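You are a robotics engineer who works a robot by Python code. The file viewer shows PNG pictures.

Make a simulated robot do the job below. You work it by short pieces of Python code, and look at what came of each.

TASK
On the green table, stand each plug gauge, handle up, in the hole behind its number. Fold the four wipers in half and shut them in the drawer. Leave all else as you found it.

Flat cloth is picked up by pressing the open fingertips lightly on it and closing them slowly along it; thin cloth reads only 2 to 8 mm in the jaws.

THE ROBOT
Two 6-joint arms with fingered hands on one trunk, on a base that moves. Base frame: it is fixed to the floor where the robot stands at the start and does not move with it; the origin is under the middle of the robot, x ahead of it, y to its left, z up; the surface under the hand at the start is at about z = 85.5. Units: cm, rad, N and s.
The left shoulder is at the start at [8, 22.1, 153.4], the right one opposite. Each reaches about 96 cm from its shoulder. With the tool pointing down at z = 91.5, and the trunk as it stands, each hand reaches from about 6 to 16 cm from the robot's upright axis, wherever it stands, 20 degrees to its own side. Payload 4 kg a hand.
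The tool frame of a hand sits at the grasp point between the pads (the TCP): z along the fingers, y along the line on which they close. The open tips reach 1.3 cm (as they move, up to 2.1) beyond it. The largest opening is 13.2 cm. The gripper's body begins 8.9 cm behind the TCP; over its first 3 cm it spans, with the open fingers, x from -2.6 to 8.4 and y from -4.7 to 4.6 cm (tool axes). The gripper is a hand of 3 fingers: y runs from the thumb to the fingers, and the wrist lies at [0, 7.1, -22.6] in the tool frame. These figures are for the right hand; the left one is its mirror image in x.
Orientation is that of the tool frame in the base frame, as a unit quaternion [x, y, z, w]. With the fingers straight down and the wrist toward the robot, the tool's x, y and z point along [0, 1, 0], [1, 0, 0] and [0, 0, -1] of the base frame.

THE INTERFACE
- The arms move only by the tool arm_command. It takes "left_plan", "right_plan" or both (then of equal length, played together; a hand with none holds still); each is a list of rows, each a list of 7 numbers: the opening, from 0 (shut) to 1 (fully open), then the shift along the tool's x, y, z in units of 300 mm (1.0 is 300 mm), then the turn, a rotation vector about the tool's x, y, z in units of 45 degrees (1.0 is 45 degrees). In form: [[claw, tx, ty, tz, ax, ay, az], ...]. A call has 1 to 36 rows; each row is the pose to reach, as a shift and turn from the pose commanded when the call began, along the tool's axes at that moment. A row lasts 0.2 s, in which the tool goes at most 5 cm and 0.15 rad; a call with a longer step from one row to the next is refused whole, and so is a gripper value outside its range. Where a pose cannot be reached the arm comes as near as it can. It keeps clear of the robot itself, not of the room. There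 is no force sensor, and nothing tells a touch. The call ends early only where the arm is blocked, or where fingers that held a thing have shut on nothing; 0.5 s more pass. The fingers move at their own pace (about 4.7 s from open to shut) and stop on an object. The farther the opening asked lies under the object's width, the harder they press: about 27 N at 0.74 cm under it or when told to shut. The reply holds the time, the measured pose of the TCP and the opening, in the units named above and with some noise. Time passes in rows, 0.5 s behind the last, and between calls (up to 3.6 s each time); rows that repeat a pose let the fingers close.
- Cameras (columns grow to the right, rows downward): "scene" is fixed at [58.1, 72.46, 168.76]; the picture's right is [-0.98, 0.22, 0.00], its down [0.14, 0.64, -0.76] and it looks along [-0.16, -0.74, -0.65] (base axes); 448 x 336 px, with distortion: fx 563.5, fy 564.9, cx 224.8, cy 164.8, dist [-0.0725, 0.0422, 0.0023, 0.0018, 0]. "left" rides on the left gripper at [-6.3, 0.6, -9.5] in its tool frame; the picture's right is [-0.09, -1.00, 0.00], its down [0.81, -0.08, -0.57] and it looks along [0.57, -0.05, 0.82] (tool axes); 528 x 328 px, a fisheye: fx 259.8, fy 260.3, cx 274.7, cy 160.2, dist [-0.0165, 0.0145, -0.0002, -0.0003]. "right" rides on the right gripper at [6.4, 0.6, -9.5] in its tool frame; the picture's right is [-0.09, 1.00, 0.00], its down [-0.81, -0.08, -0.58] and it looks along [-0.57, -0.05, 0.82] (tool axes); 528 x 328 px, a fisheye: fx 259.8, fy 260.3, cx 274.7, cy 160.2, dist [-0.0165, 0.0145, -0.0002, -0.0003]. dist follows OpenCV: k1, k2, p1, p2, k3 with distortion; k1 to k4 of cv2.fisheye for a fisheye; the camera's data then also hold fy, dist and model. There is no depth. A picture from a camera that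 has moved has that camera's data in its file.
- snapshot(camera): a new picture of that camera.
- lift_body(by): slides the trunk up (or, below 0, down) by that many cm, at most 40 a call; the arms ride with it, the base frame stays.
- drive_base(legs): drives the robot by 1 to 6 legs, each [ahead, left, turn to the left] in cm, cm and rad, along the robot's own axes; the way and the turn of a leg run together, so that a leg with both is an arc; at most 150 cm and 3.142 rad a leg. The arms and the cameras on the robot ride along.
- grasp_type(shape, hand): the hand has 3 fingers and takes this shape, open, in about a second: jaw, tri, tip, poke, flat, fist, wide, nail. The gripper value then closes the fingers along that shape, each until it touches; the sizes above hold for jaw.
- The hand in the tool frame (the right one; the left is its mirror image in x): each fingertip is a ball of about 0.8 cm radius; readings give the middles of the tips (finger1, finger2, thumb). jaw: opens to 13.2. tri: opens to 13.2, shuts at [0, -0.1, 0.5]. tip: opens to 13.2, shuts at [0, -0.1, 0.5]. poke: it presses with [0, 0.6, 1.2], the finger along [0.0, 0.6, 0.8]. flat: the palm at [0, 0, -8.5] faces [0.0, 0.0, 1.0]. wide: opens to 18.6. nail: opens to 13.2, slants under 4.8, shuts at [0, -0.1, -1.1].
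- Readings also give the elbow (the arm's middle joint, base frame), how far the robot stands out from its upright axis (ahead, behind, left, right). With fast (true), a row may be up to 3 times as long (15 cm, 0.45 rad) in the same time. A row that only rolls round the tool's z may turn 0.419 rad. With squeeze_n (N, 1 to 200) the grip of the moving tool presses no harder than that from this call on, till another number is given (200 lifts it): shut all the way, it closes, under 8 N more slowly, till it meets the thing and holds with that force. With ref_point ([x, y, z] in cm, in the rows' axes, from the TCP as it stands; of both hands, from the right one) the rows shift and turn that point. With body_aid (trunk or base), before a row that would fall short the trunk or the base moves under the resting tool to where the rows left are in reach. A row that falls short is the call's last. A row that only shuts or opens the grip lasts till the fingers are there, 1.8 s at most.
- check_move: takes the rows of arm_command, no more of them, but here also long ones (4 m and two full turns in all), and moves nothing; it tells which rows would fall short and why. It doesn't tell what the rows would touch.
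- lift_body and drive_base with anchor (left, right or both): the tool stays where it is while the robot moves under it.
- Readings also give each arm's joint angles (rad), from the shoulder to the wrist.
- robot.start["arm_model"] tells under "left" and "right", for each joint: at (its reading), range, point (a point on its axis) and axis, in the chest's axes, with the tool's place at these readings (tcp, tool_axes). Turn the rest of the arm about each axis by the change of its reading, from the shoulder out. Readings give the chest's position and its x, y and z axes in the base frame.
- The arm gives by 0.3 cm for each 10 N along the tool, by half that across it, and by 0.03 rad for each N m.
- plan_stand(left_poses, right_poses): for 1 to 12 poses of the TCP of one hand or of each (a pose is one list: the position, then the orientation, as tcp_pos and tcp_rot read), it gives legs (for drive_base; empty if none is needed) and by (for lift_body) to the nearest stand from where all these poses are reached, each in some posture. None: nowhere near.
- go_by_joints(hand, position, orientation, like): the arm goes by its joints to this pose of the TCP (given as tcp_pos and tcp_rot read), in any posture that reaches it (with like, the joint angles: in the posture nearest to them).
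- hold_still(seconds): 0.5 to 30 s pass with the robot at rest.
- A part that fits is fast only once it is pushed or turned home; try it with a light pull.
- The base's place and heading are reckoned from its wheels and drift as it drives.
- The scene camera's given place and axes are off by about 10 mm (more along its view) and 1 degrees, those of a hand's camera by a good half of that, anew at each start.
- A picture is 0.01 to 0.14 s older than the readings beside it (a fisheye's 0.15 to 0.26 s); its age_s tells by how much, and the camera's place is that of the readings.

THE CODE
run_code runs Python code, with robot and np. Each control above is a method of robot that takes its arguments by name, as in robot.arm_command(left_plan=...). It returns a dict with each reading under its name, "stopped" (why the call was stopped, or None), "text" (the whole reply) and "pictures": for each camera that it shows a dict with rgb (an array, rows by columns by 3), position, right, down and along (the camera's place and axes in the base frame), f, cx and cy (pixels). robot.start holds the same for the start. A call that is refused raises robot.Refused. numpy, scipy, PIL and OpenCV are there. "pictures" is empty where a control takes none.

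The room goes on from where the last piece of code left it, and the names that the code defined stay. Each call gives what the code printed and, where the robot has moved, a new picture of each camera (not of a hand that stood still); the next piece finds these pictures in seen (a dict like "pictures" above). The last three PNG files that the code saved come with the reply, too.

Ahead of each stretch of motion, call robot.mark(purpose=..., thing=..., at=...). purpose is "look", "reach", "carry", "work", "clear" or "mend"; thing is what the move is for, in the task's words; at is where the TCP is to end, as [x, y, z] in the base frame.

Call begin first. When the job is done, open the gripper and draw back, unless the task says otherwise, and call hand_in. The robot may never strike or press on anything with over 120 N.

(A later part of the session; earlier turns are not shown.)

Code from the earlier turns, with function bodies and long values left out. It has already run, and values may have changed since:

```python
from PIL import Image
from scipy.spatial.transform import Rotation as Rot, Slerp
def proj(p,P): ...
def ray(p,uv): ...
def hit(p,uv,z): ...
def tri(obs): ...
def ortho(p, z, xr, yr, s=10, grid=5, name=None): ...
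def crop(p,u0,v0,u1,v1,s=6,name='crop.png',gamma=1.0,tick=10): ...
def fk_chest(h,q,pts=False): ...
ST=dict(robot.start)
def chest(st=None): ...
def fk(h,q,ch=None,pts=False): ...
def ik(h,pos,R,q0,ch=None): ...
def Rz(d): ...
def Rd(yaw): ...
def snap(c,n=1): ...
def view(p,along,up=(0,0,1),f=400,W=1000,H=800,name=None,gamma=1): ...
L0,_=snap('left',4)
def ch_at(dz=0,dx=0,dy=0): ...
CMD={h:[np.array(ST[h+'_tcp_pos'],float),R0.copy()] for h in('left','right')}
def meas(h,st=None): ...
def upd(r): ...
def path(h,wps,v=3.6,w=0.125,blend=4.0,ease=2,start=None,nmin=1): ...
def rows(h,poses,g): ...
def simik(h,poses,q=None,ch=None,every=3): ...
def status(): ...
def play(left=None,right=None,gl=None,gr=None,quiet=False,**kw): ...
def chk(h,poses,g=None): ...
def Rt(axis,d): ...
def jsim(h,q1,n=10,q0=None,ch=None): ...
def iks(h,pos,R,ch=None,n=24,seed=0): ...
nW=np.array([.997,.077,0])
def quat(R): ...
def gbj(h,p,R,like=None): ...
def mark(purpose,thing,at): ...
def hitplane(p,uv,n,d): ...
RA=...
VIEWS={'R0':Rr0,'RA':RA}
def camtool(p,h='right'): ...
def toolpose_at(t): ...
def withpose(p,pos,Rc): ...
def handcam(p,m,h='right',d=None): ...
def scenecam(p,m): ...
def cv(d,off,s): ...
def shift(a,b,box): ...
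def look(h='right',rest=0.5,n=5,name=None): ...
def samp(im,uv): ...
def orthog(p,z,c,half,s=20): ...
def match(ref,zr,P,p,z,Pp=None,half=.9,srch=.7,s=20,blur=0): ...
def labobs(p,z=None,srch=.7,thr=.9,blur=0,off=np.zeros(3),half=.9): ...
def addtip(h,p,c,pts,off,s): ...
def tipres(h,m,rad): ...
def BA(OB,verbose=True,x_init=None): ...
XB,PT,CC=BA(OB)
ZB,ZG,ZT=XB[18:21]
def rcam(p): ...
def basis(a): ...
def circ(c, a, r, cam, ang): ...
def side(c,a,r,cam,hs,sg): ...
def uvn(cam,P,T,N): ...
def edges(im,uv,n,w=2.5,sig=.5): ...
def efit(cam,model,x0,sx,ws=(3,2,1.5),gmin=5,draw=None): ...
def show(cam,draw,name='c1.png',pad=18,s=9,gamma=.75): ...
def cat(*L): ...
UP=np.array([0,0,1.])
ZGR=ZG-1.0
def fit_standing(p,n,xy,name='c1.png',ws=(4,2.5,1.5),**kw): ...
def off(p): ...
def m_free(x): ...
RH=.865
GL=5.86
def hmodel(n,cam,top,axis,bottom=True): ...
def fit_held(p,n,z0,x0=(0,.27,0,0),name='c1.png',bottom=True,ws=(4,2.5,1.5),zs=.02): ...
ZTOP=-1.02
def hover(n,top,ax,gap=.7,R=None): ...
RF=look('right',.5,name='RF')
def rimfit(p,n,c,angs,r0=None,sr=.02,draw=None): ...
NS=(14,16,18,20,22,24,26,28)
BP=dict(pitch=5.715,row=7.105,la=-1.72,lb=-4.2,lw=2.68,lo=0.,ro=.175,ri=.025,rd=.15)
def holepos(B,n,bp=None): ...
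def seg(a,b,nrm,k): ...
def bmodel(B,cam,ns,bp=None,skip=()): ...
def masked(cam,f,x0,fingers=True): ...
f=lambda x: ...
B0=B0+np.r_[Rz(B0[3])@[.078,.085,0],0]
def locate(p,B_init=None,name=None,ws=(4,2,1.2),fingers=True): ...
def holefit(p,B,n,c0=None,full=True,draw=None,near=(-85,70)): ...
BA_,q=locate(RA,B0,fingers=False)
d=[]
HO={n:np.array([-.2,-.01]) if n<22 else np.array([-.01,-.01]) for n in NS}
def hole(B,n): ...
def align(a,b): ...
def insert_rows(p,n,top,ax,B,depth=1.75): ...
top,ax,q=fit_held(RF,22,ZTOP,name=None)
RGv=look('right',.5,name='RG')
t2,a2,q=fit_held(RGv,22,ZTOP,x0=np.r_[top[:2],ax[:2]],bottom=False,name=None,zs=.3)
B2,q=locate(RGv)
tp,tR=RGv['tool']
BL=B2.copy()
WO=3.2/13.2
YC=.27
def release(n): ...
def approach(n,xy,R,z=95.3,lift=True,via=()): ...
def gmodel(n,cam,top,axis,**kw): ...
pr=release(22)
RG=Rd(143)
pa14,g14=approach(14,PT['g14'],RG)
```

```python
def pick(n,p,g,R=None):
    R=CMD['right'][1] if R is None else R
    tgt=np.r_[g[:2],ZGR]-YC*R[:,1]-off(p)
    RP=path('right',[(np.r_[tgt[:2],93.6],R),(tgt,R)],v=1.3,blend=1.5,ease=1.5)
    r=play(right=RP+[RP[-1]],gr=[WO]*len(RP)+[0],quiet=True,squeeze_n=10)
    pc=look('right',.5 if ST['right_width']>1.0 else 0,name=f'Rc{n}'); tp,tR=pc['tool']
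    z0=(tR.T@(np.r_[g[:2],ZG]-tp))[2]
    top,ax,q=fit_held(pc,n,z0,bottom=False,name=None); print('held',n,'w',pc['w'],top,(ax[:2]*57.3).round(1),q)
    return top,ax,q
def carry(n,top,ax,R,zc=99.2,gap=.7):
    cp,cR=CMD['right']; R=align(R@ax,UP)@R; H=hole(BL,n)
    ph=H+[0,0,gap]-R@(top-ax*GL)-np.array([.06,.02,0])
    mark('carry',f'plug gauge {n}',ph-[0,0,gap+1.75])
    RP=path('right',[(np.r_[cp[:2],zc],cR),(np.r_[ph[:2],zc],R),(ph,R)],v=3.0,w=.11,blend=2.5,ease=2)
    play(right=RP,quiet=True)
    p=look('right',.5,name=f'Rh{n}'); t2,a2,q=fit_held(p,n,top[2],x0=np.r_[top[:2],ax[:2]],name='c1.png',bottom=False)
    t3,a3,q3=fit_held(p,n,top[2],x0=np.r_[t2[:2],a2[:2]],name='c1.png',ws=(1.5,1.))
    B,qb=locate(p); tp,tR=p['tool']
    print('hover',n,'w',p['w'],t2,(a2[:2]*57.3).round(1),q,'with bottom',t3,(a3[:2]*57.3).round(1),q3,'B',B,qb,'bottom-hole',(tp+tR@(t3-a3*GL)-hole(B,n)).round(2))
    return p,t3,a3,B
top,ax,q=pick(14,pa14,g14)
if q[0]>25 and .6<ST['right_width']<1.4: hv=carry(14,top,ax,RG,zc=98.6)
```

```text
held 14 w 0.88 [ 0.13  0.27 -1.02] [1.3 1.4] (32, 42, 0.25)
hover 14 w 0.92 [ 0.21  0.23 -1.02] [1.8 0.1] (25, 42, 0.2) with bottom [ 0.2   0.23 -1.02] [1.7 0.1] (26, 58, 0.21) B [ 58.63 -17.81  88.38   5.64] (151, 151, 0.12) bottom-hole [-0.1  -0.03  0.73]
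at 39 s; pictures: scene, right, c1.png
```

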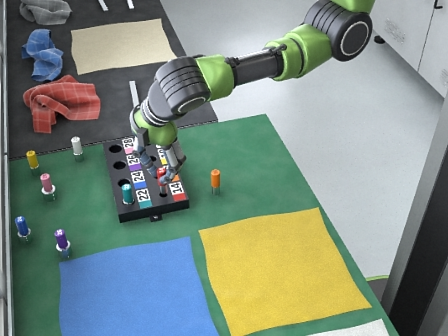

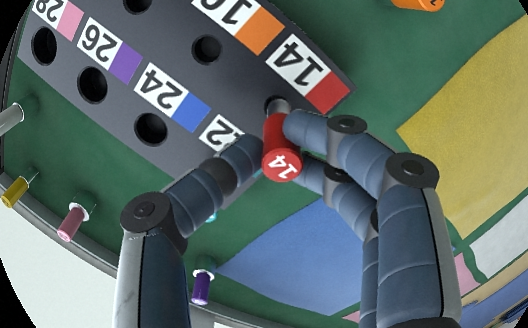

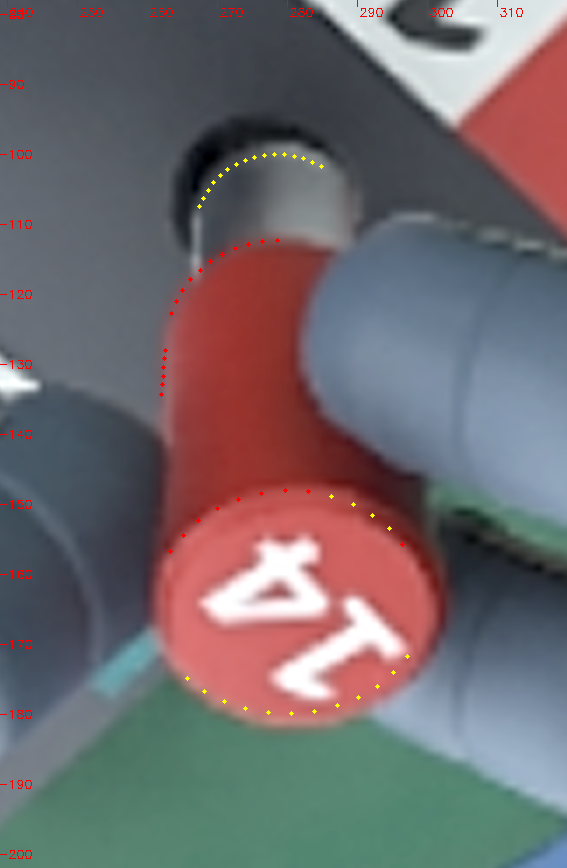

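```python
cam=rcam(pa14)
def m_free(x):
    c=np.array([x[0],x[1],ZG])
    return cat(circ(c,UP,x[5],cam,np.arange(110,251,10)),side(c,UP,x[2],cam,-np.arange(.3,3.2,.2),1),side(c,UP,x[2],cam,-np.arange(.3,3.2,.2),-1),
      circ(c-UP*x[3],UP,x[2],cam,np.arange(-70,71,10)),circ(c-UP*x[4],UP,.7,cam,np.arange(-70,71,10)))
d=[]; x,q=efit(cam,m_free,[*g14[:2],.865,3.47,5.8,.826],np.array([1,1,.2,.5,.5,.02]),draw=d,gmin=1.5); print(x.round(3).tolist(),q); show(cam,d,'c2.png',s=9)
def hmodel(n,cam,top,axis,bottom=True):
    rp=n/20
    sg=np.sign(np.cross(axis,cam['position']-top)@cam['right'])
    A=lambda a,b,s=10: np.arange(a,b+1,s)*sg
    L=[circ(top,axis,.826,cam,A(-235,-115,6)),side(top,axis,RH,cam,-np.arange(2.6,3.21,.12),-sg)]
    if n>=20: L.append(circ(top-axis*3.63,axis,rp-.01,cam,A(-80,0,7)))
    else: L.append(circ(top-axis*3.47,axis,RH,cam,A(-70,5,6)))
    if bottom: L.append(circ(top-axis*(GL-.1),axis,rp,cam,A(-70,50,7)))
    return cat(*L)
ph14=hv[0]
print(fit_held(ph14,14,-1.02,x0=(.12,.23,.01,.0),bottom=False,name=None)); t3,a3,q=fit_held(ph14,14,-1.02,x0=(.12,.23,.01,.0),ws=(2.5,1.5,1)); print(t3,a3*57.3,q)
tp,tR=ph14['tool']; print((tp+tR@(t3-a3*GL)-hole(hv[3],14)).round(2))
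```

```text
[37.194, -9.974, 0.886, 3.31, 5.681, 0.883] (72, 75, 0.19)
(array([ 0.06,  0.29, -1.02]), array([-0.01,  0.02, -1.  ]), (38, 40, 0.19))
[ 0.08  0.28 -1.04] [ -0.71   0.7  -57.29] (56, 58, 0.18)
[-0.17 -0.13  0.75]
at 39 s; pictures: c2.png, c1.png
```

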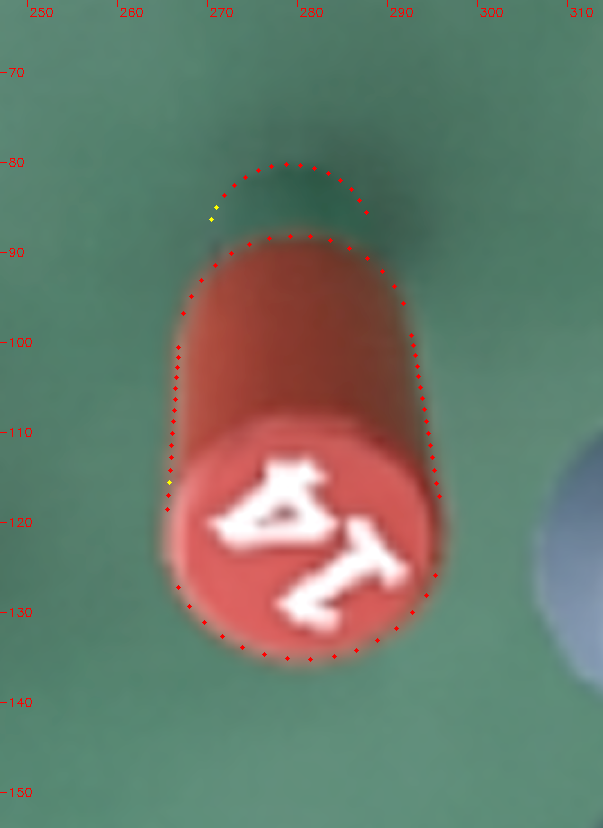

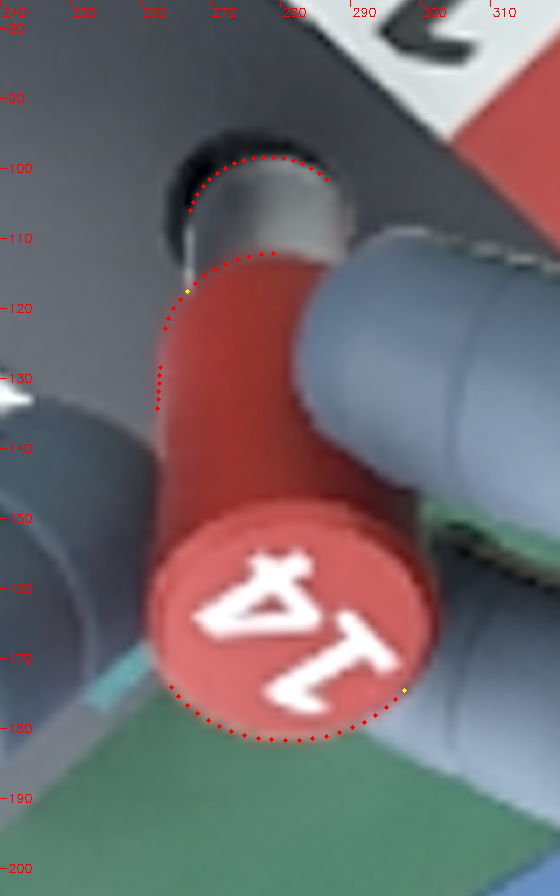

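```python
def insert(n,p,top,ax,B):
    global BL
    play(right=insert_rows(p,n,top,ax,B,depth=1.72),quiet=True)
    pi=look('right',0,name=f'Ri{n}'); t2,a2,q=fit_held(pi,n,top[2],x0=np.r_[top[:2],ax[:2]],bottom=False,name=None,zs=.02,ws=(5,2.5,1.5))
    cam=rcam({**pi,'tool':(np.zeros(3),np.eye(3))}); du=np.linalg.norm(proj(cam,t2)-proj(cam,top))
    B2,qb=locate(pi,B); tp,tR=pi['tool']; e=tp+tR@(t2-a2*GL)-hole(B2,n)
    print('inserted',n,'top moved px',du.round(1),q,'w',pi['w'],'bottom-hole',e.round(2),'tcp-cmd',off(pi).round(2)); BL=B.copy()
    return du<3.5 and e[2]<-1.4 and q[0]>22
def release(n):
    cp,cR=CMD['right']; mark('clear',f'plug gauge {n}',cp+[0,0,5])
    play(right=[(cp.copy(),cR.copy())],gr=WO,quiet=True)
    p=look('right',0,name=f'Rr{n}'); cam=rcam(p); B,q=locate(p); H=hole(B,n); d=[]
    def m(x):
        c=np.array([x[0],x[1],x[2]]); return cat(circ(c,UP,.84,cam,np.arange(115,246,10)),side(c,UP,RH,cam,-np.arange(.3,2.8,.25),1),side(c,UP,RH,cam,-np.arange(.3,2.8,.25),-1))
    x,q=efit(cam,m,H+[0,0,GL-1.8],np.array([.02,.02,1]),draw=d,gmin=2)
    print(f'gauge {n} released: top over block {x[2]-B[2]:.2f}',q,'w',p['w']); crop(p,220,70,350,200,4,'c2.png',gamma=.7,tick=20); return p
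def gmodel(n,cam,top,axis,**kw):
    rp=n/20
    L=[circ(top,axis,.845,cam,np.arange(110,251,8)),side(top,axis,RH+.01,cam,-np.arange(.3,2.2,.2),1),side(top,axis,RH+.01,cam,-np.arange(.3,2.2,.2),-1)]
    if n>=20: L.append(circ(top-axis*3.63,axis,rp-.01,cam,np.arange(-80,81,10)))
    else: L.append(circ(top-axis*3.42,axis,RH,cam,np.arange(-70,71,10)))
    return cat(*L)
if insert(14,ph14,t3,a3,hv[3]):
    release(14); pa16,g16=approach(16,PT['g16']+[.05,.2,0],RG)
```

```text
bottom-hole [-0.17 -0.13  0.75] tilt [1.7 1.2]
inserted 14 top moved px 0.7 (37, 40, 0.16) w 0.92 bottom-hole [-0.02 -0.04 -1.57] tcp-cmd [0.04 0.02 0.09]
gauge 14 released: top over block 4.16 (26, 34, 0.28) w 3.01
gauge 16 [ 43.11 -10.45  91.74] (47, 53, 0.32) moved [0.12 0.03 0.  ]
at 46 s; pictures: scene, right, c2.png, c1.png
```

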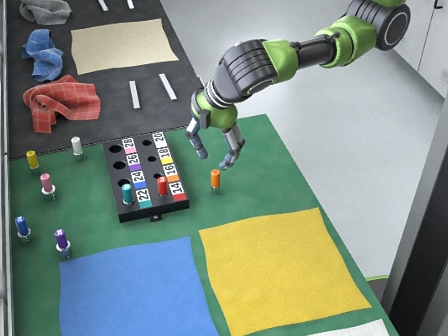

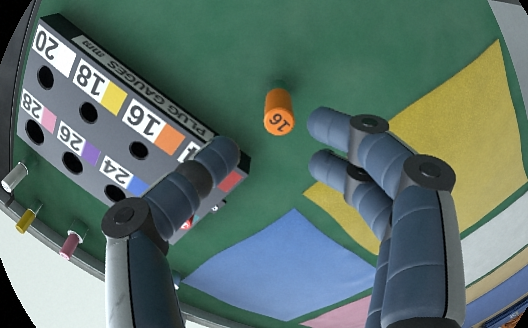

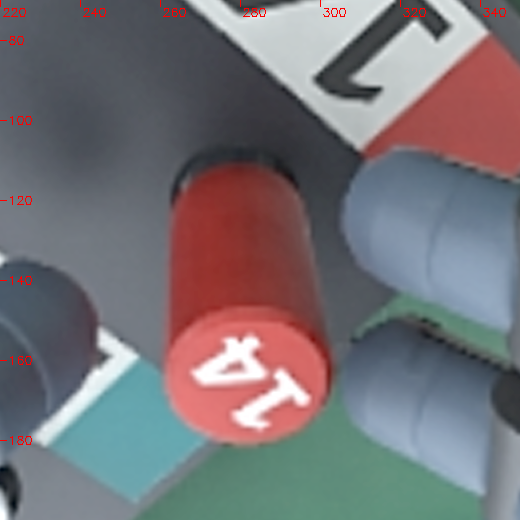

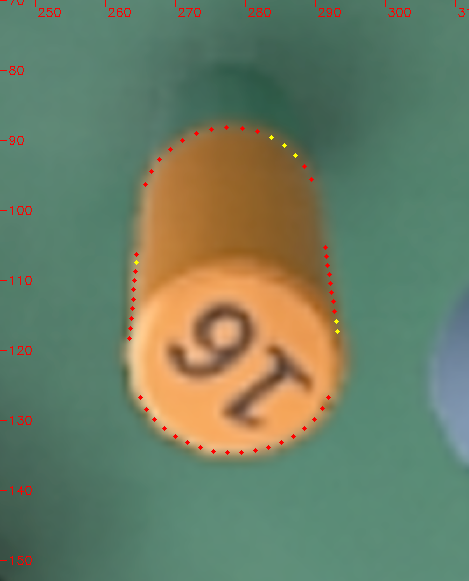

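```python
top,ax,q=pick(16,pa16,g16)
if q[0]>25 and .6<ST['right_width']<1.4: hv=carry(16,top,ax,RG,zc=97.5)
```

```text
held 16 w 0.76 [ 0.01  0.21 -1.04] [-0.6  1.4] (39, 40, 0.17)
hover 16 w 0.77 [-0.18  0.07 -1.04] [-4.3 -0.4] (28, 40, 0.2) with bottom [-0.15  0.05 -1.05] [-3.8 -0.7] (34, 58, 0.25) B [ 58.58 -17.86  88.37   5.65] (137, 137, 0.12) bottom-hole [-0.12 -0.09  0.77]
at 52 s; pictures: scene, right, c1.png
```

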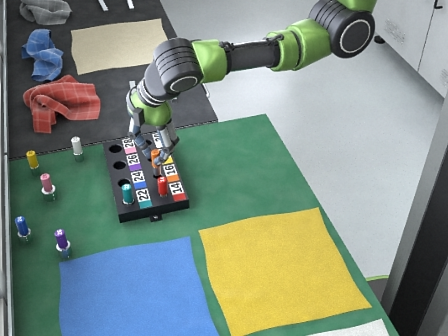

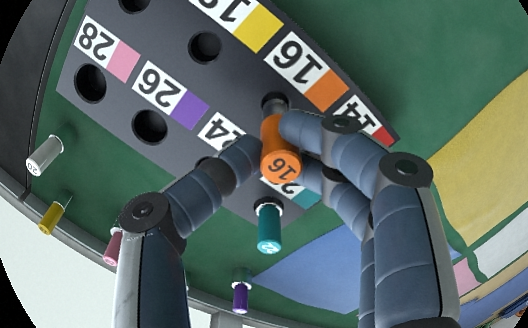

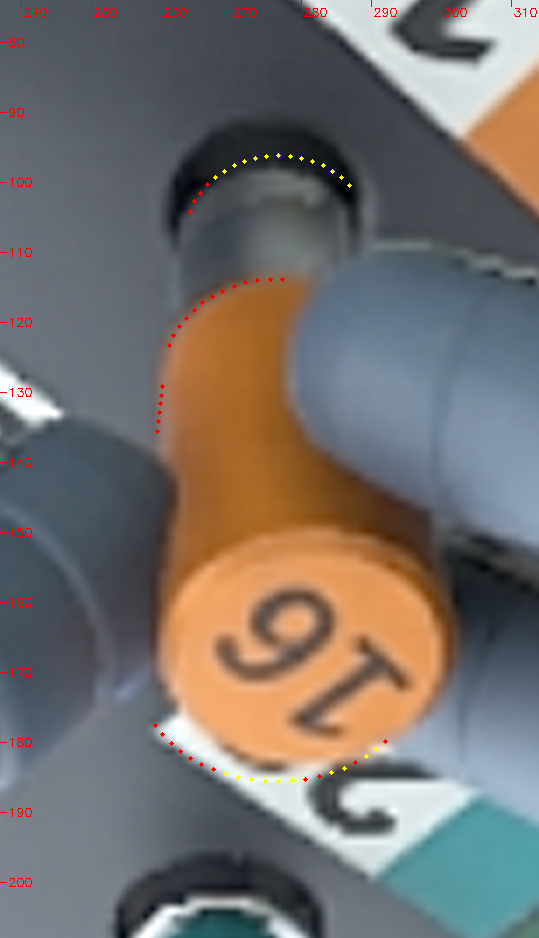

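```python
def refit(p,n,top,ax):
    best=None
    for ws in((1.3,1.),(2.2,1.3,1.)):
        t,a,q=fit_held(p,n,top[2],x0=np.r_[top[:2],ax[:2]],ws=ws,name=None)
        if best is None or q[0]>best[2][0]: best=(t,a,q)
    return fit_held(p,n,top[2],x0=np.r_[best[0][:2],best[1][:2]],ws=(1.2,))
t3,a3,q=refit(hv[0],16,top,ax); print(t3,a3*57.3,q); tp,tR=hv[0]['tool']; print((tp+tR@(t3-a3*GL)-hole(hv[3],16)).round(2))
def carry(n,top,ax,R,zc=99.2,gap=.7,via=()):
    cp,cR=CMD['right']; R=align(R@ax,UP)@R; H=hole(BL,n)
    ph=H+[0,0,gap]-R@(top-ax*GL)-np.array([.03,-.01,0])
    mark('carry',f'plug gauge {n}',ph-[0,0,gap+1.72])
    RP=path('right',[(np.r_[cp[:2],zc],cR)]+list(via)+[(np.r_[ph[:2],zc],R),(ph,R)],v=3.0,w=.11,blend=2.5,ease=2)
    play(right=RP,quiet=True)
    p=look('right',.5,name=f'Rh{n}'); t3,a3,q3=refit(p,n,top,ax)
    B,qb=locate(p); tp,tR=p['tool']
    print('hover',n,'w',p['w'],t3,(a3[:2]*57.3).round(1),q3,'B',B,qb,'bottom-hole',(tp+tR@(t3-a3*GL)-hole(B,n)).round(2))
    return p,t3,a3,B
```

```text
[ 0.03  0.21 -1.04] [ -0.51   2.   -57.26] (44, 58, 0.2)
[ 0.07 -0.04  0.75]
at 52 s; pictures: c1.png
```

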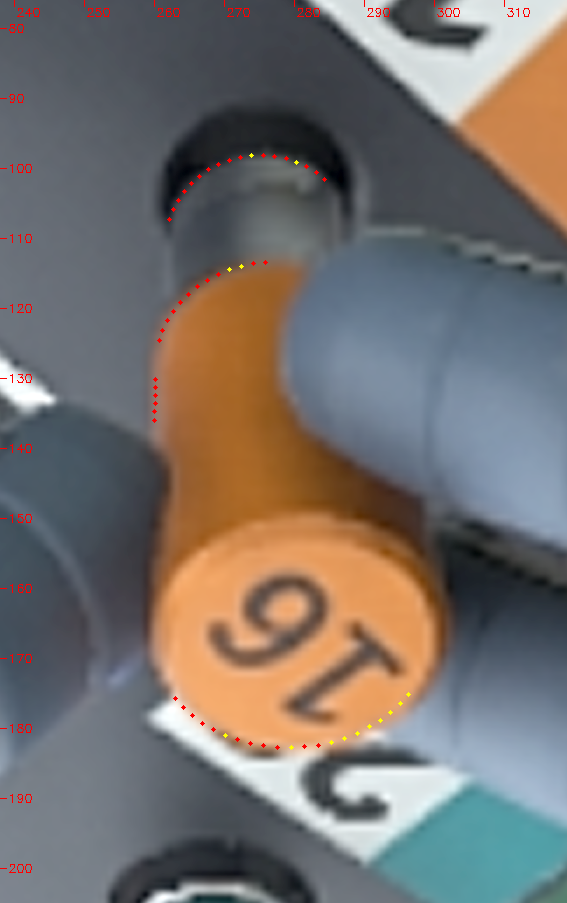

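```python
if insert(16,hv[0],t3,a3,hv[3]): release(16)
o1=crop(VIEWS['RF'],180,250,330,328,6,None,gamma=.8); o2=crop(VIEWS['RB2'],250,260,400,328,6,None,gamma=.8); o3=crop(VIEWS['Rh14'],110,250,260,328,6,None,gamma=.8)
Image.fromarray(np.vstack([o1,o2,o3])).save('c1.png')
```

```text
bottom-hole [ 0.07 -0.04  0.75] tilt [-0.6  0.4]
inserted 16 top moved px 1.3 (35, 40, 0.13) w 0.79 bottom-hole [ 0.   -0.03 -1.51] tcp-cmd [0.01 0.01 0.08]
gauge 16 released: top over block 4.15 (27, 34, 0.22) w 3.2
at 56 s; pictures: scene, right, c2.png, c1.png
```

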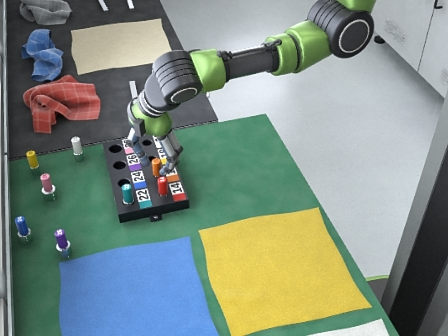

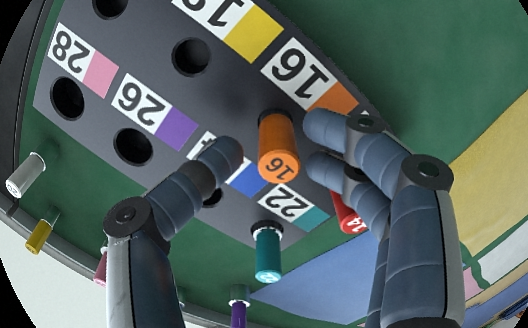

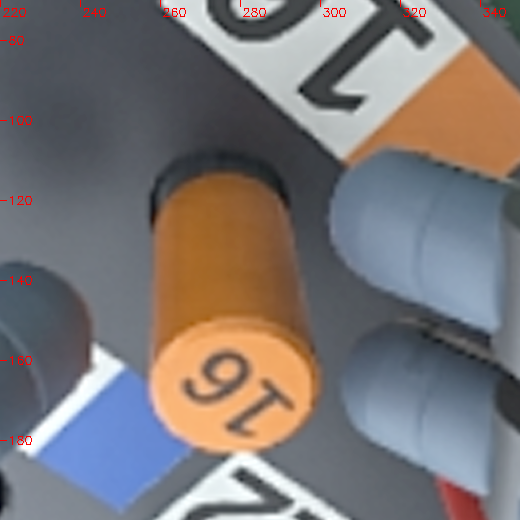

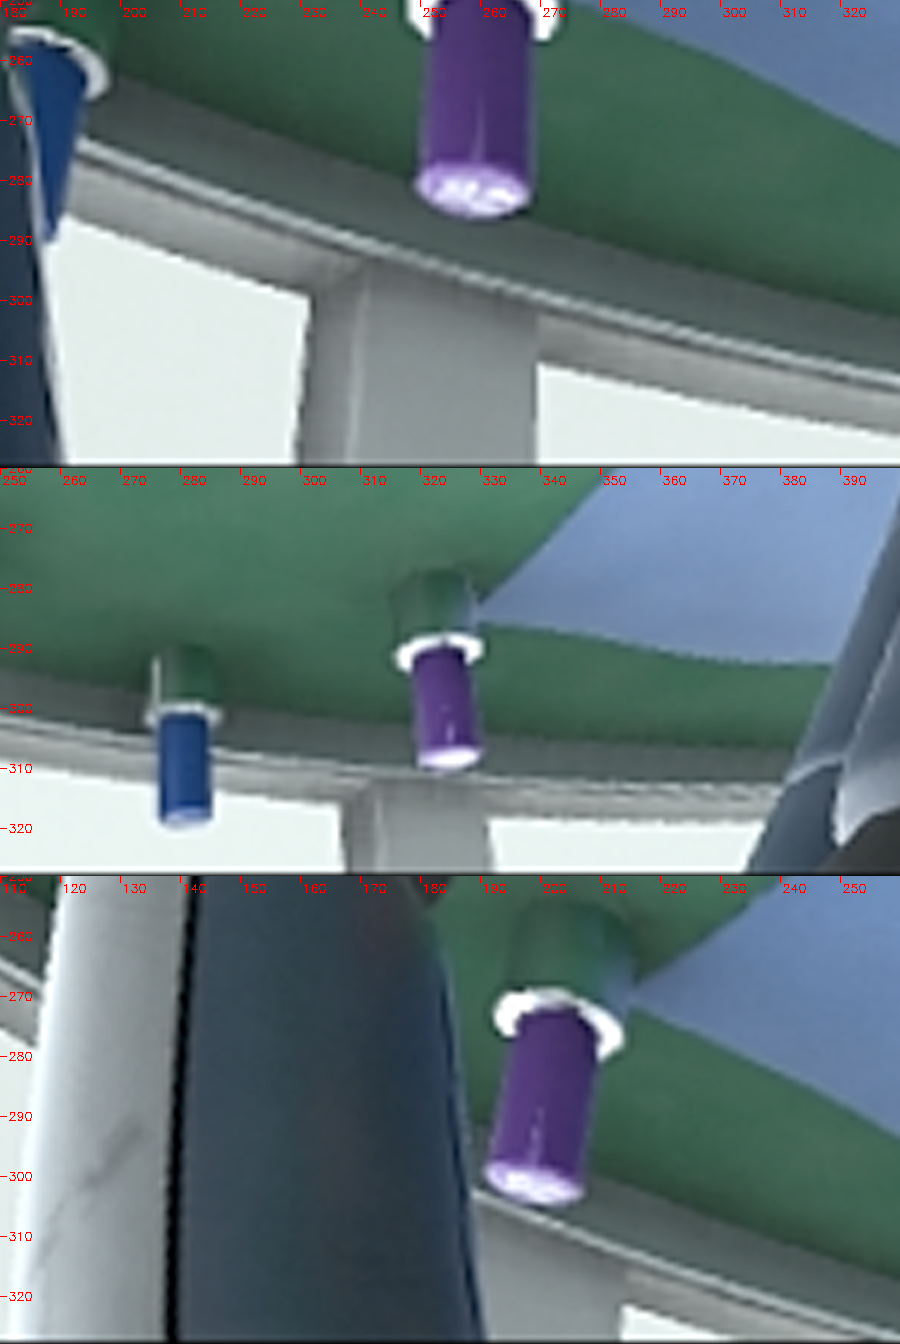

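```python
cF=rcam(VIEWS['RF']); cB=rcam(VIEWS['RB2'])
uF=lambda x,y:np.array([x/6+180,y/6+250]); uB=lambda x,y:np.array([x/6+250,(y-468)/6+260])
X,e=tri([(cF,uF(309,296)),(cB,uB(340,802))]); print('glass corner',X,e,X@nW)
def vline(obs):
    A=[];b=[]
    for c,u in obs:
        r=ray(c,u)[0]; n=np.array([-r[1],r[0]]); n/=np.linalg.norm(n); A.append(n); b.append(n@c['position'][:2])
    return np.linalg.lstsq(np.array(A),np.array(b),rcond=None)[0]
a=vline([(cF,uF(358,360)),(cB,uB(378,830)),(L0,(50/3,97/3))]); b=vline([(cF,uF(538,400)),(cB,uB(492,840)),(L0,(100/3,285/3))]); print('post edges',a,a@nW[:2],b,b@nW[:2])
print(vline([(cF,uF(358,360)),(cB,uB(378,830))]),vline([(cF,uF(538,400)),(cB,uB(492,840))]))
cA=rcam(RA); print('lip foot',hit(cA,[(230,262),(340,260)],ZT),hit(cF,[uF(200,112),uF(800,290)],ZT))
# finger joint discs in the tool frame
ct=rcam({**VIEWS['Rr16'],'tool':(np.zeros(3),np.eye(3))})
def onx(u,x):
    r=ray(ct,u)[0]; return ct['position']+r*(x-ct['position'][0])/r[0]
print('w3.2 thumb knuckle',onx((126,215),1.15),'finger knuckles',onx((428,170),2.3),onx((365,123),2.2))
ct=rcam({**VIEWS['Rh16'],'tool':(np.zeros(3),np.eye(3))}); print('closed',onx((146,211),1.15),onx((406,166),2.3),onx((342,123),2.2))
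for n in(18,20,24,26,28): print(n,PT[f'g{n}'],PT[f'g{n}']@nW)
```

```text
glass corner [87.28  4.81 87.77] [array([ 0.5, -0.4]), array([-0.3,  0.3])] 87.39284585035136
post edges [84.46  4.5 ] 84.55480277670851 [83.46  8.8 ] 83.88715910890667
[84.22  4.34] [78.18  4.46]
lip foot [[ 86.42 -27.81  85.92]
 [ 85.17  -9.17  85.92]] [[84.35 -0.28 85.92]
 [82.19 16.64 85.92]]
w3.2 thumb knuckle [ 1.15 -4.91 -4.66] finger knuckles [ 2.3   4.52 -4.67] [ 2.2   3.49 -1.56]
closed [ 1.15 -4.16 -4.46] [ 2.3   3.89 -4.4 ] [ 2.2   2.63 -1.48]
18 [ 80.33 -24.14  91.74] 78.22731082794637
20 [ 70.87 -26.95  91.74] 68.5783083413699
24 [81.34 -5.01 91.74] 80.71523945382376
26 [73.95 -0.24 91.74] 73.70902920357182
28 [ 77.04 -16.12  91.74] 75.56589306428641
at 56 s; pictures: none, as the robot has not moved
```

```python
tW=np.array([-nW[1],nW[0],0])
def lean(R,deg): return Rot.from_rotvec(-tW*np.radians(deg)).as_matrix()@R
print(lean(RG,5)[:,2])
for dx in (7,8.5,10):
  print('dx',dx)
  for n in (24,18,28,26,20):
    R=lean(RG,5) if n==24 else RG
    q,e=ik('right',np.r_[PT[f'g{n}'][:2]+[.3,0],ZGR],R,[0.,.5,0,1,-.7,-1.2,-1.8],ch_at(0,dx)); J=fk('right',q,ch_at(0,dx),True)[2]; print('  ',n,q,round(e,2),J[5].round(1))
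```

```text
[ 0.09  0.01 -1.  ]
dx 7
   24 [-0.34  0.88  0.    0.21 -0.9  -0.76 -1.56] 2.63 [ 71.5  -2.1 113.9]
   18 [-0.03  0.88  0.    0.21 -0.73 -0.64 -1.96] 0.44 [ 74.5 -19.9 113.5]
   28 [-0.17  0.66  0.    0.62 -0.65 -0.88 -2.  ] 0.0 [ 71.7 -11.9 113.3]
   26 [-0.45  0.88  0.    0.21 -0.81 -0.91 -1.59] 0.04 [ 68.6   4.  113.3]
   20 [ 0.02  0.37  0.    1.11 -0.48 -0.95 -2.33] 0.0 [ 65.5 -22.7 113.3]
dx 8.5
   24 [-0.35  0.88  0.    0.21 -0.9  -0.77 -1.56] 1.59 [ 72.5  -1.6 113.4]
   18 [-0.03  0.73  0.    0.5  -0.63 -0.76 -2.1 ] 0.0 [ 75.  -19.9 113.3]
   28 [-0.18  0.58  0.    0.77 -0.62 -0.94 -2.05] 0.0 [ 71.7 -11.9 113.3]
   26 [-0.46  0.7   0.    0.56 -0.73 -1.04 -1.72] 0.0 [ 68.6   4.  113.3]
   20 [ 0.02  0.32  0.    1.18 -0.48 -0.97 -2.35] 0.0 [ 65.5 -22.7 113.3]
dx 10
   24 [-0.36  0.87  0.    0.21 -0.9  -0.79 -1.56] 0.56 [ 73.5  -1.2 113. ]
   18 [-0.03  0.63  0.    0.68 -0.58 -0.83 -2.17] 0.0 [ 75.  -19.9 113.3]
   28 [-0.18  0.52  0.    0.88 -0.61 -0.98 -2.07] 0.0 [ 71.7 -11.9 113.3]
   26 [-0.47  0.62  0.    0.7  -0.7  -1.09 -1.76] 0.0 [ 68.6   4.  113.3]
   20 [ 0.02  0.28  0.    1.25 -0.47 -0.99 -2.36] 0.0 [ 65.5 -22.7 113.3]
at 56 s; pictures: none, as the robot has not moved
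```

```python
def resync(pre):
    for h in('left','right'):
        p0,R0_=pre[h]; p1,R1=meas(h); yaw=Rot.from_matrix(R1@R0_.T).as_rotvec()[2]; Rr=Rz(np.degrees(yaw))
        CMD[h]=[p1+Rr@(CMD[h][0]-p0),Rr@CMD[h][1]]
def drive(legs,**kw):
    pre={h:meas(h) for h in('left','right')}; r=robot.drive_base(legs=legs,**kw); upd(r); resync(pre)
    if r['stopped']: print('STOPPED',r['text'])
    status(); return r
cp,cR=CMD['right']
play(right=path('right',[(np.r_[cp[:2],97.],RG)],v=2.5,ease=1.5),quiet=True)
mark('reach','plug gauge 20',np.r_[PT['g20'][:2],ZGR])
r=drive([[13,0,0]])
if not r['stopped']:
    pD=look('right',.5,name='RDr'); 
    B,q=locate(pD,BL,ws=(7,4,2,1.2),name='c2.png'); print(B,q,B-B0)
```

```text
left [ 20.87  60.03 101.02] dcmd [0.01 0.07 0.01] rot [ 0.1  -0.13  0.01] w 13.19 q [1.789, 0.093, 0.0, 1.778, 0.77, -1.854, 2.075]
right [ 67.63 -15.49  97.06] dcmd [ 0.    0.03 -0.01] rot [ 0.2  -0.15 -0.02] w 3.22 q [-0.257, 0.115, 0.0, 1.653, -0.545, -1.325, -2.224]
t 59.1 chest [12.99, 0.13, 153.47] base [13.57, 0.12, -0.003] out [61.0, 29.0, 71.0, 31.0]
[ 58.6  -17.98  88.42   5.58] (83, 90, 0.11) [ 0.19 -0.07  0.03  0.01]
at 60 s; pictures: scene, right, left, c2.png
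```

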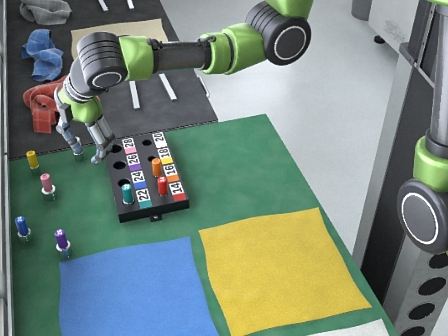

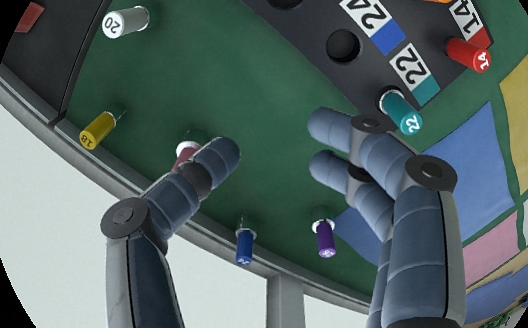

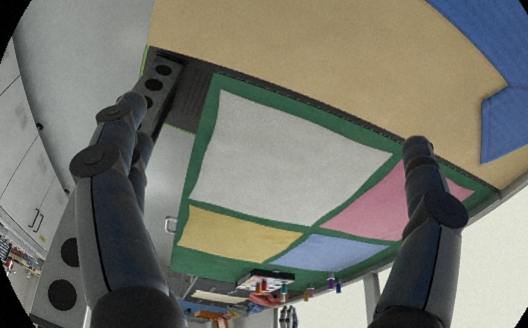

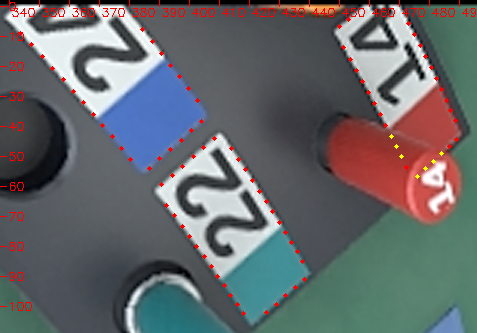

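```python
BL=B.copy(); L3=look('left',0,6,'L3'); GO=np.array([.2,-.05,0])
GP={}
for n in(20,18,24,26):
    GP[n],q=fit_standing(pD,n,PT[f'g{n}']+GO,None,ws=(3,2,1.2)); print(n,GP[n],q)
GP[28]=PT['g28']+GO+[.2,0,0]
pa20,g20=approach(20,GP[20],RG,lift=False)
```

```text
20 [ 71.15 -27.02  91.74] (54, 55, 0.24)
18 [ 80.41 -24.19  91.74] (35, 53, 0.22)
24 [81.63 -5.06 91.74] (35, 55, 0.27)
26 [74.22 -0.23 91.74] (52, 55, 0.2)
gauge 20 [ 71.16 -27.16  91.74] (48, 55, 0.27) moved [ 0.01 -0.14  0.  ]
at 62 s; pictures: scene, right, c1.png
```

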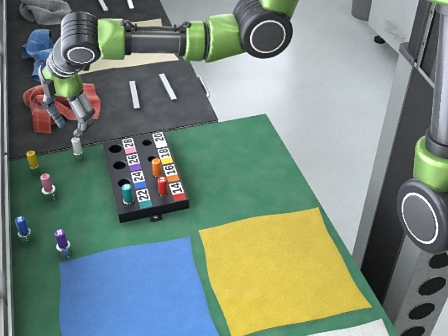

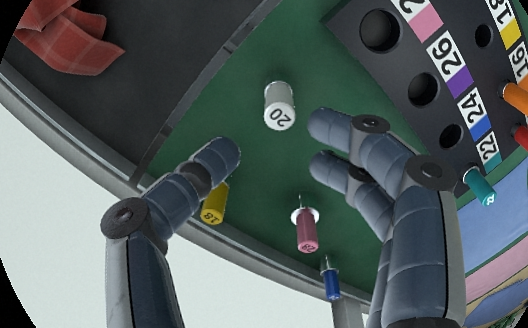

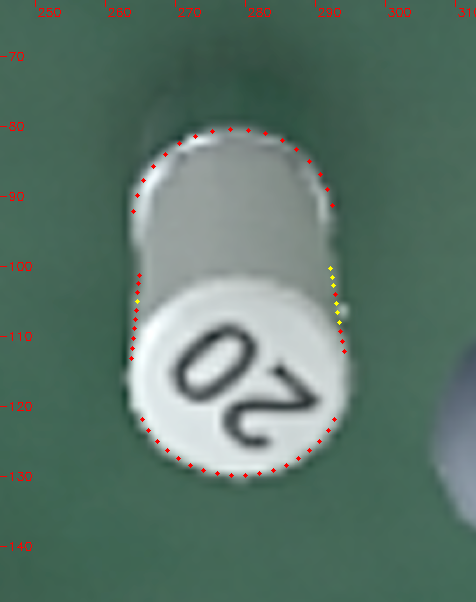

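```python
GP[28],q=fit_standing(pa20,28,GP[28],None,ws=(4,2,1.2)); print(GP[28],q)
top,ax,q=pick(20,pa20,g20)
if q[0]>25 and .5<ST['right_width']<1.4: hv=carry(20,top,ax,RG,zc=96.5)
```

```text
[ 77.36 -16.28  91.74] (51, 55, 0.26)
held 20 w 0.9 [-0.08  0.29 -1.02] [-0.9  2.5] (35, 39, 0.14)
hover 20 w 0.88 [-0.12  0.22 -1.02] [-1.3  1.4] (50, 57, 0.21) B [ 58.47 -18.04  88.36   5.61] (42, 42, 0.1) bottom-hole [0.07 0.12 0.61]
at 69 s; pictures: scene, right, c1.png
```

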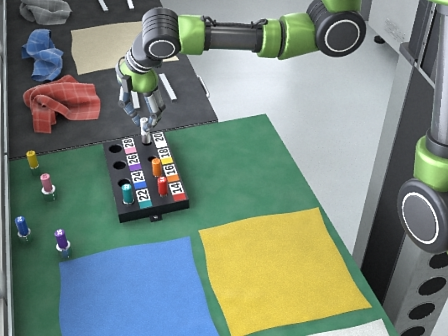

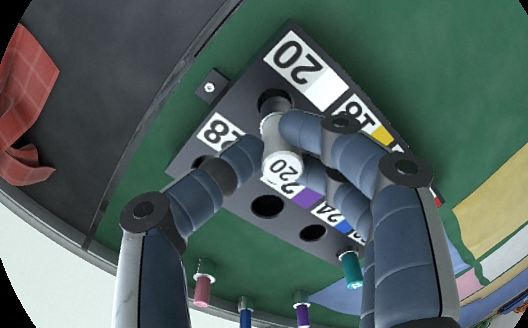

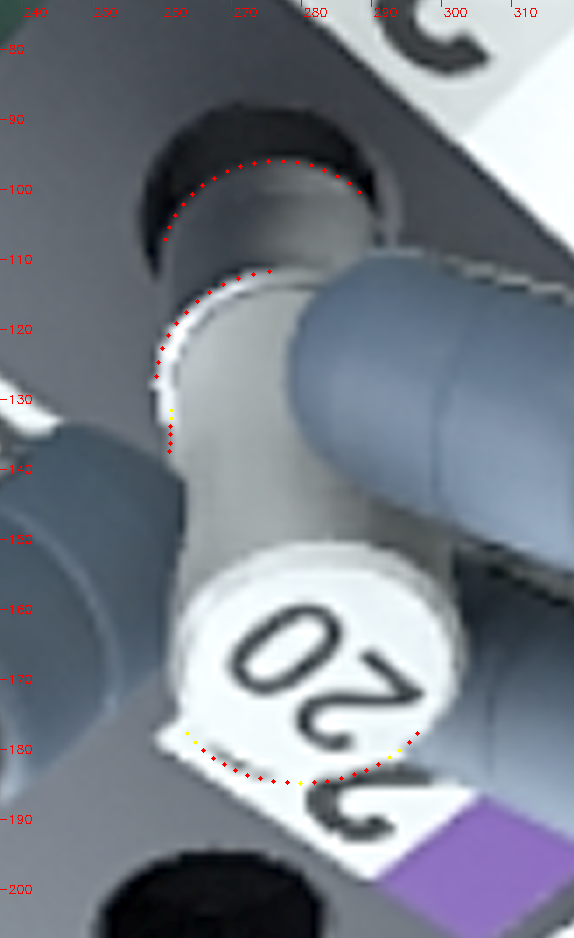

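```python
p,t3,a3,B=hv; bot=t3-a3*GL; tm=(t3+top)/2; a3=(tm-bot)/np.linalg.norm(tm-bot); t3=bot+a3*GL
if insert(20,p,t3,a3,B):
    release(20); pa18,g18=approach(18,GP[18]+[0,-.1,0],RG)
```

```text
bottom-hole [0.07 0.12 0.61] tilt [ 0.7 -0.3]
inserted 20 top moved px 1.1 (33, 39, 0.14) w 0.88 bottom-hole [ 0.09  0.   -1.6 ] tcp-cmd [ 0.05  0.06 -0.13]
gauge 20 released: top over block 4.43 (30, 34, 0.16) w 3.13
gauge 18 [ 80.62 -24.41  91.74] (23, 53, 0.3) moved [ 0.21 -0.12  0.  ]
at 76 s; pictures: scene, right, c2.png, c1.png
```

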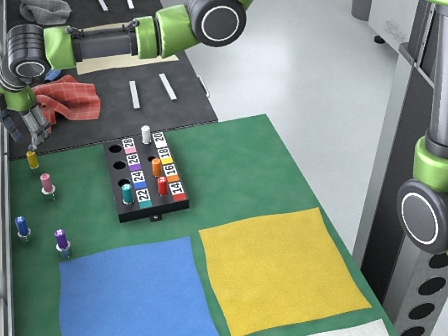

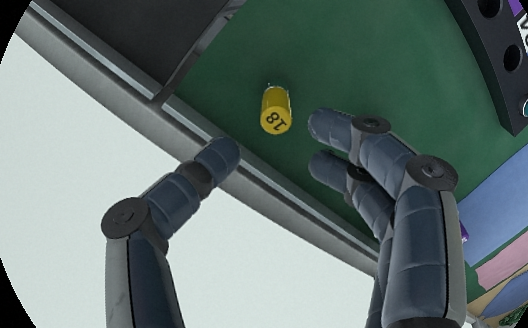

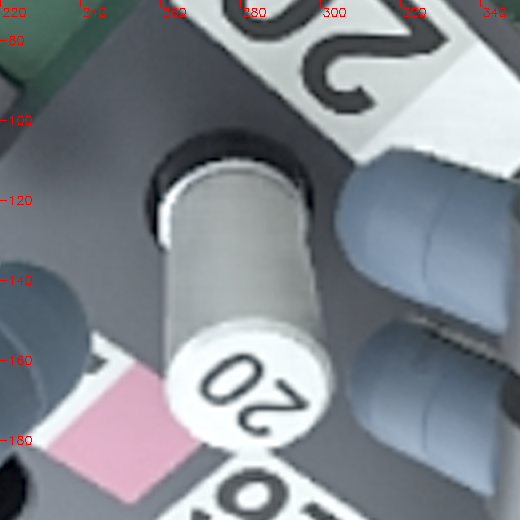

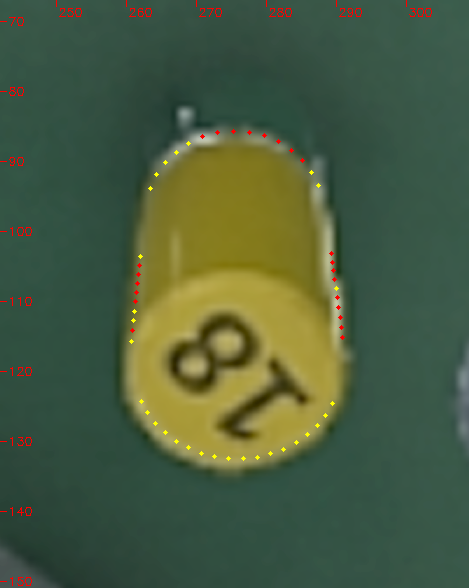

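```python
def fit_top(p,xy,name='c1.png',zs=.02,z=None,ws=(3,2,1.2)):
    cam=rcam(p); d=[]
    def m(x):
        c=np.array(x[:3]); return cat(circ(c-UP*.04,UP,x[3],cam,np.arange(85,276,6)),circ(c-UP*.04,UP,x[3],cam,np.arange(-40,41,8)))
    x,q=efit(cam,m,np.r_[xy[:2],ZG if z is None else z,.87],np.array([1,1,zs,.1]),ws=ws,draw=d,gmin=3)
    if name: show(cam,d,name,s=7,pad=25)
    return x,q
print(fit_top(pa18,g18)); print(fit_top(pa20,g20,None),g20); print(fit_top(pa16,g16,None),g16); print(fit_top(pa14,g14,None),g14)
print(off(pa18),np.degrees(Rot.from_matrix(pa18['tool'][1]@pa18['cmd'][1].T).as_rotvec()))
```

```text
(array([ 80.68, -24.39,  91.74,   0.89]), (43, 43, 0.12))
(array([ 71.14, -27.18,  91.74,   0.88]), (43, 43, 0.17)) [ 71.16 -27.16  91.74]
(array([ 43.16, -10.42,  91.74,   0.84]), (38, 43, 0.22)) [ 43.11 -10.45  91.74]
(array([37.21, -9.96, 91.74,  0.88]), (37, 43, 0.13)) [37.21 -9.94 91.74]
[ 0.08  0.05 -0.07] [ 0.15  0.2  -0.13]
at 76 s; pictures: c1.png
```

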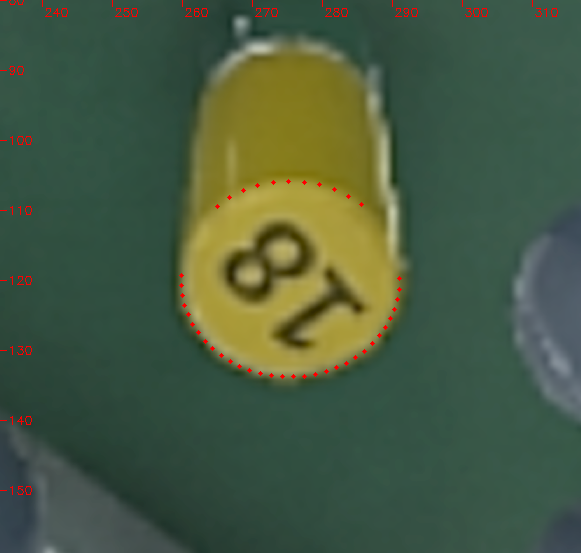

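```python
g18=np.array([80.67,-24.39,ZG])
top,ax,q=pick(18,pa18,g18)
if q[0]>22 and .5<ST['right_width']<1.4: hv=carry(18,top,ax,RG,zc=98.6)
```

```text
held 18 w 0.83 [ 0.09  0.16 -1.08] [-1.3 -0.9] (40, 40, 0.24)
hover 18 w 0.81 [ 0.08  0.27 -1.08] [-1.5  1.8] (40, 58, 0.21) B [ 58.48 -17.97  88.37   5.59] (102, 104, 0.11) bottom-hole [ 0.15 -0.13  0.59]
at 83 s; pictures: scene, right, c1.png
```

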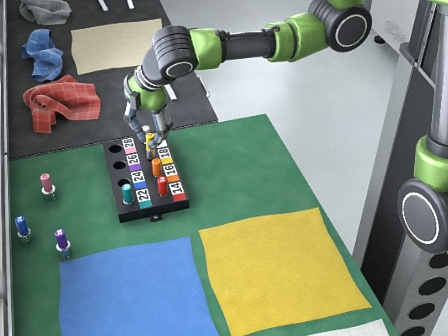

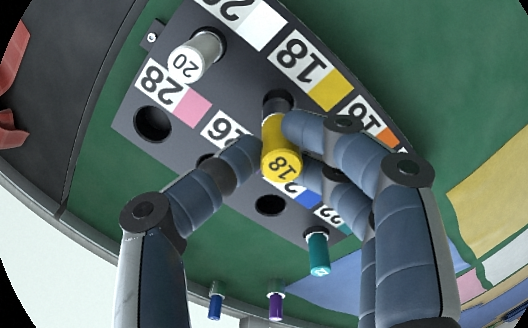

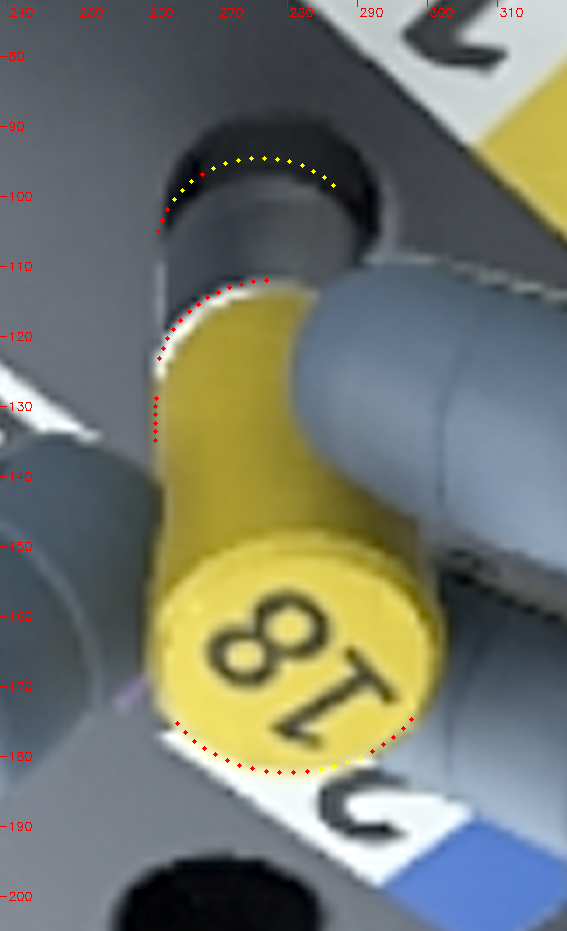

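```python
def hmodel(n,cam,top,axis,bottom=True):
    rp=n/20
    sg=np.sign(np.cross(axis,cam['position']-top)@cam['right'])
    A=lambda a,b,s=10: np.arange(a,b+1,s)*sg
    L=[circ(top,axis,.835,cam,A(-235,-115,6)),side(top,axis,RH,cam,-np.arange(2.6,3.21,.12),-sg)]
    if n>=18: L.append(circ(top-axis*3.63,axis,rp-.01,cam,A(-80,0,7)))
    else: L.append(circ(top-axis*3.47,axis,RH,cam,A(-70,5,6)))
    if bottom: L.append(circ(top-axis*(GL-.1),axis,rp,cam,A(-70,50,7)))
    return cat(*L)
p,t3,a3,B=hv
for z0 in(-1.08,-1.2):
    t3,a3,q=fit_held(p,18,z0,x0=(.05,.27,0,.03),ws=(2,1.3,1),zs=.1); print(t3,a3*57.3,q); tp,tR=p['tool']; print((tp+tR@(t3-a3*GL)-hole(B,18)).round(2))
```

```text
[ 0.01  0.18 -1.11] [ -0.58   0.7  -57.29] (43, 57, 0.2)
[0.22 0.02 0.62]
[ 0.06  0.2  -1.17] [ -0.27   0.86 -57.29] (42, 57, 0.2)
[0.21 0.01 0.68]
at 83 s; pictures: c1.png
```

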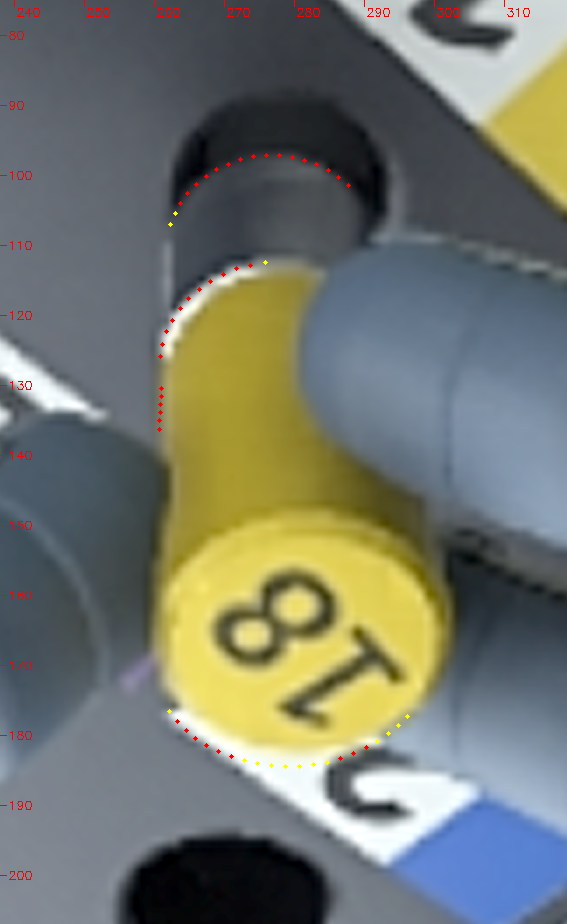

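```python
def held2(p,n,z0,top0=(0.03,.26),ax0=(-.01,.025),name='c1.png',bottom=True):
    q=dict(p); q['tool']=(np.zeros(3),np.eye(3)); cam=rcam(q); dn=np.array([0,0,-1.]); best=None
    def mt(x):
        c=np.array([x[0],x[1],z0+.04]); return cat(circ(c,dn,.87,cam,np.arange(-180,180,7)))
    for dx in(-.08,0,.08):
        for dy in(-.08,0,.08):
            d=[]; x,qq=efit(cam,mt,np.array(top0)+[dx,dy],np.array([1,1.]),ws=(1.4,1.),draw=d,gmin=3)
            if best is None or qq[0]>best[1][0]: best=(x,qq,d)
    top=np.r_[best[0],z0]; q1=best[1]; d1=best[2]; best=None
    def pose(x):
        a=np.array([x[0],x[1],-1.]); return a/np.linalg.norm(a)
    def mb(x):
        return tuple(a[21:] for a in hmodel(n,cam,top,pose(x),bottom))
    for dx in(-.02,0,.02):
        for dy in(-.02,0,.02):
            d=[]; x,qq=efit(cam,mb,np.array(ax0)+[dx,dy],np.array([.3,.3]),ws=(1.5,1.),draw=d,gmin=3)
            if best is None or qq[0]-qq[2]>best[1][0]-best[1][2]: best=(x,qq,d)
    if name: show(cam,d1+best[2],name,s=6,pad=20)
    return top,pose(best[0]),(q1,best[1])
t3,a3,q=held2(p,18,-1.1); print(t3,a3*57.3,q); e=tp+tR@(t3-a3*GL)-hole(B,18); print(e.round(2))
print(held2(VIEWS['Rc18'],18,-1.1,bottom=False,name=None))
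```

```text
[ 0.14  0.28 -1.1 ] [  0.87   1.94 -57.26] ((35, 52, 0.31), (33, 36, 0.25))
[0.26 0.02 0.62]
(array([ 0.17,  0.17, -1.1 ]), array([ 0.03, -0.  , -1.  ]), ((41, 52, 0.31), (18, 18, 0.26)))
at 83 s; pictures: c1.png
```

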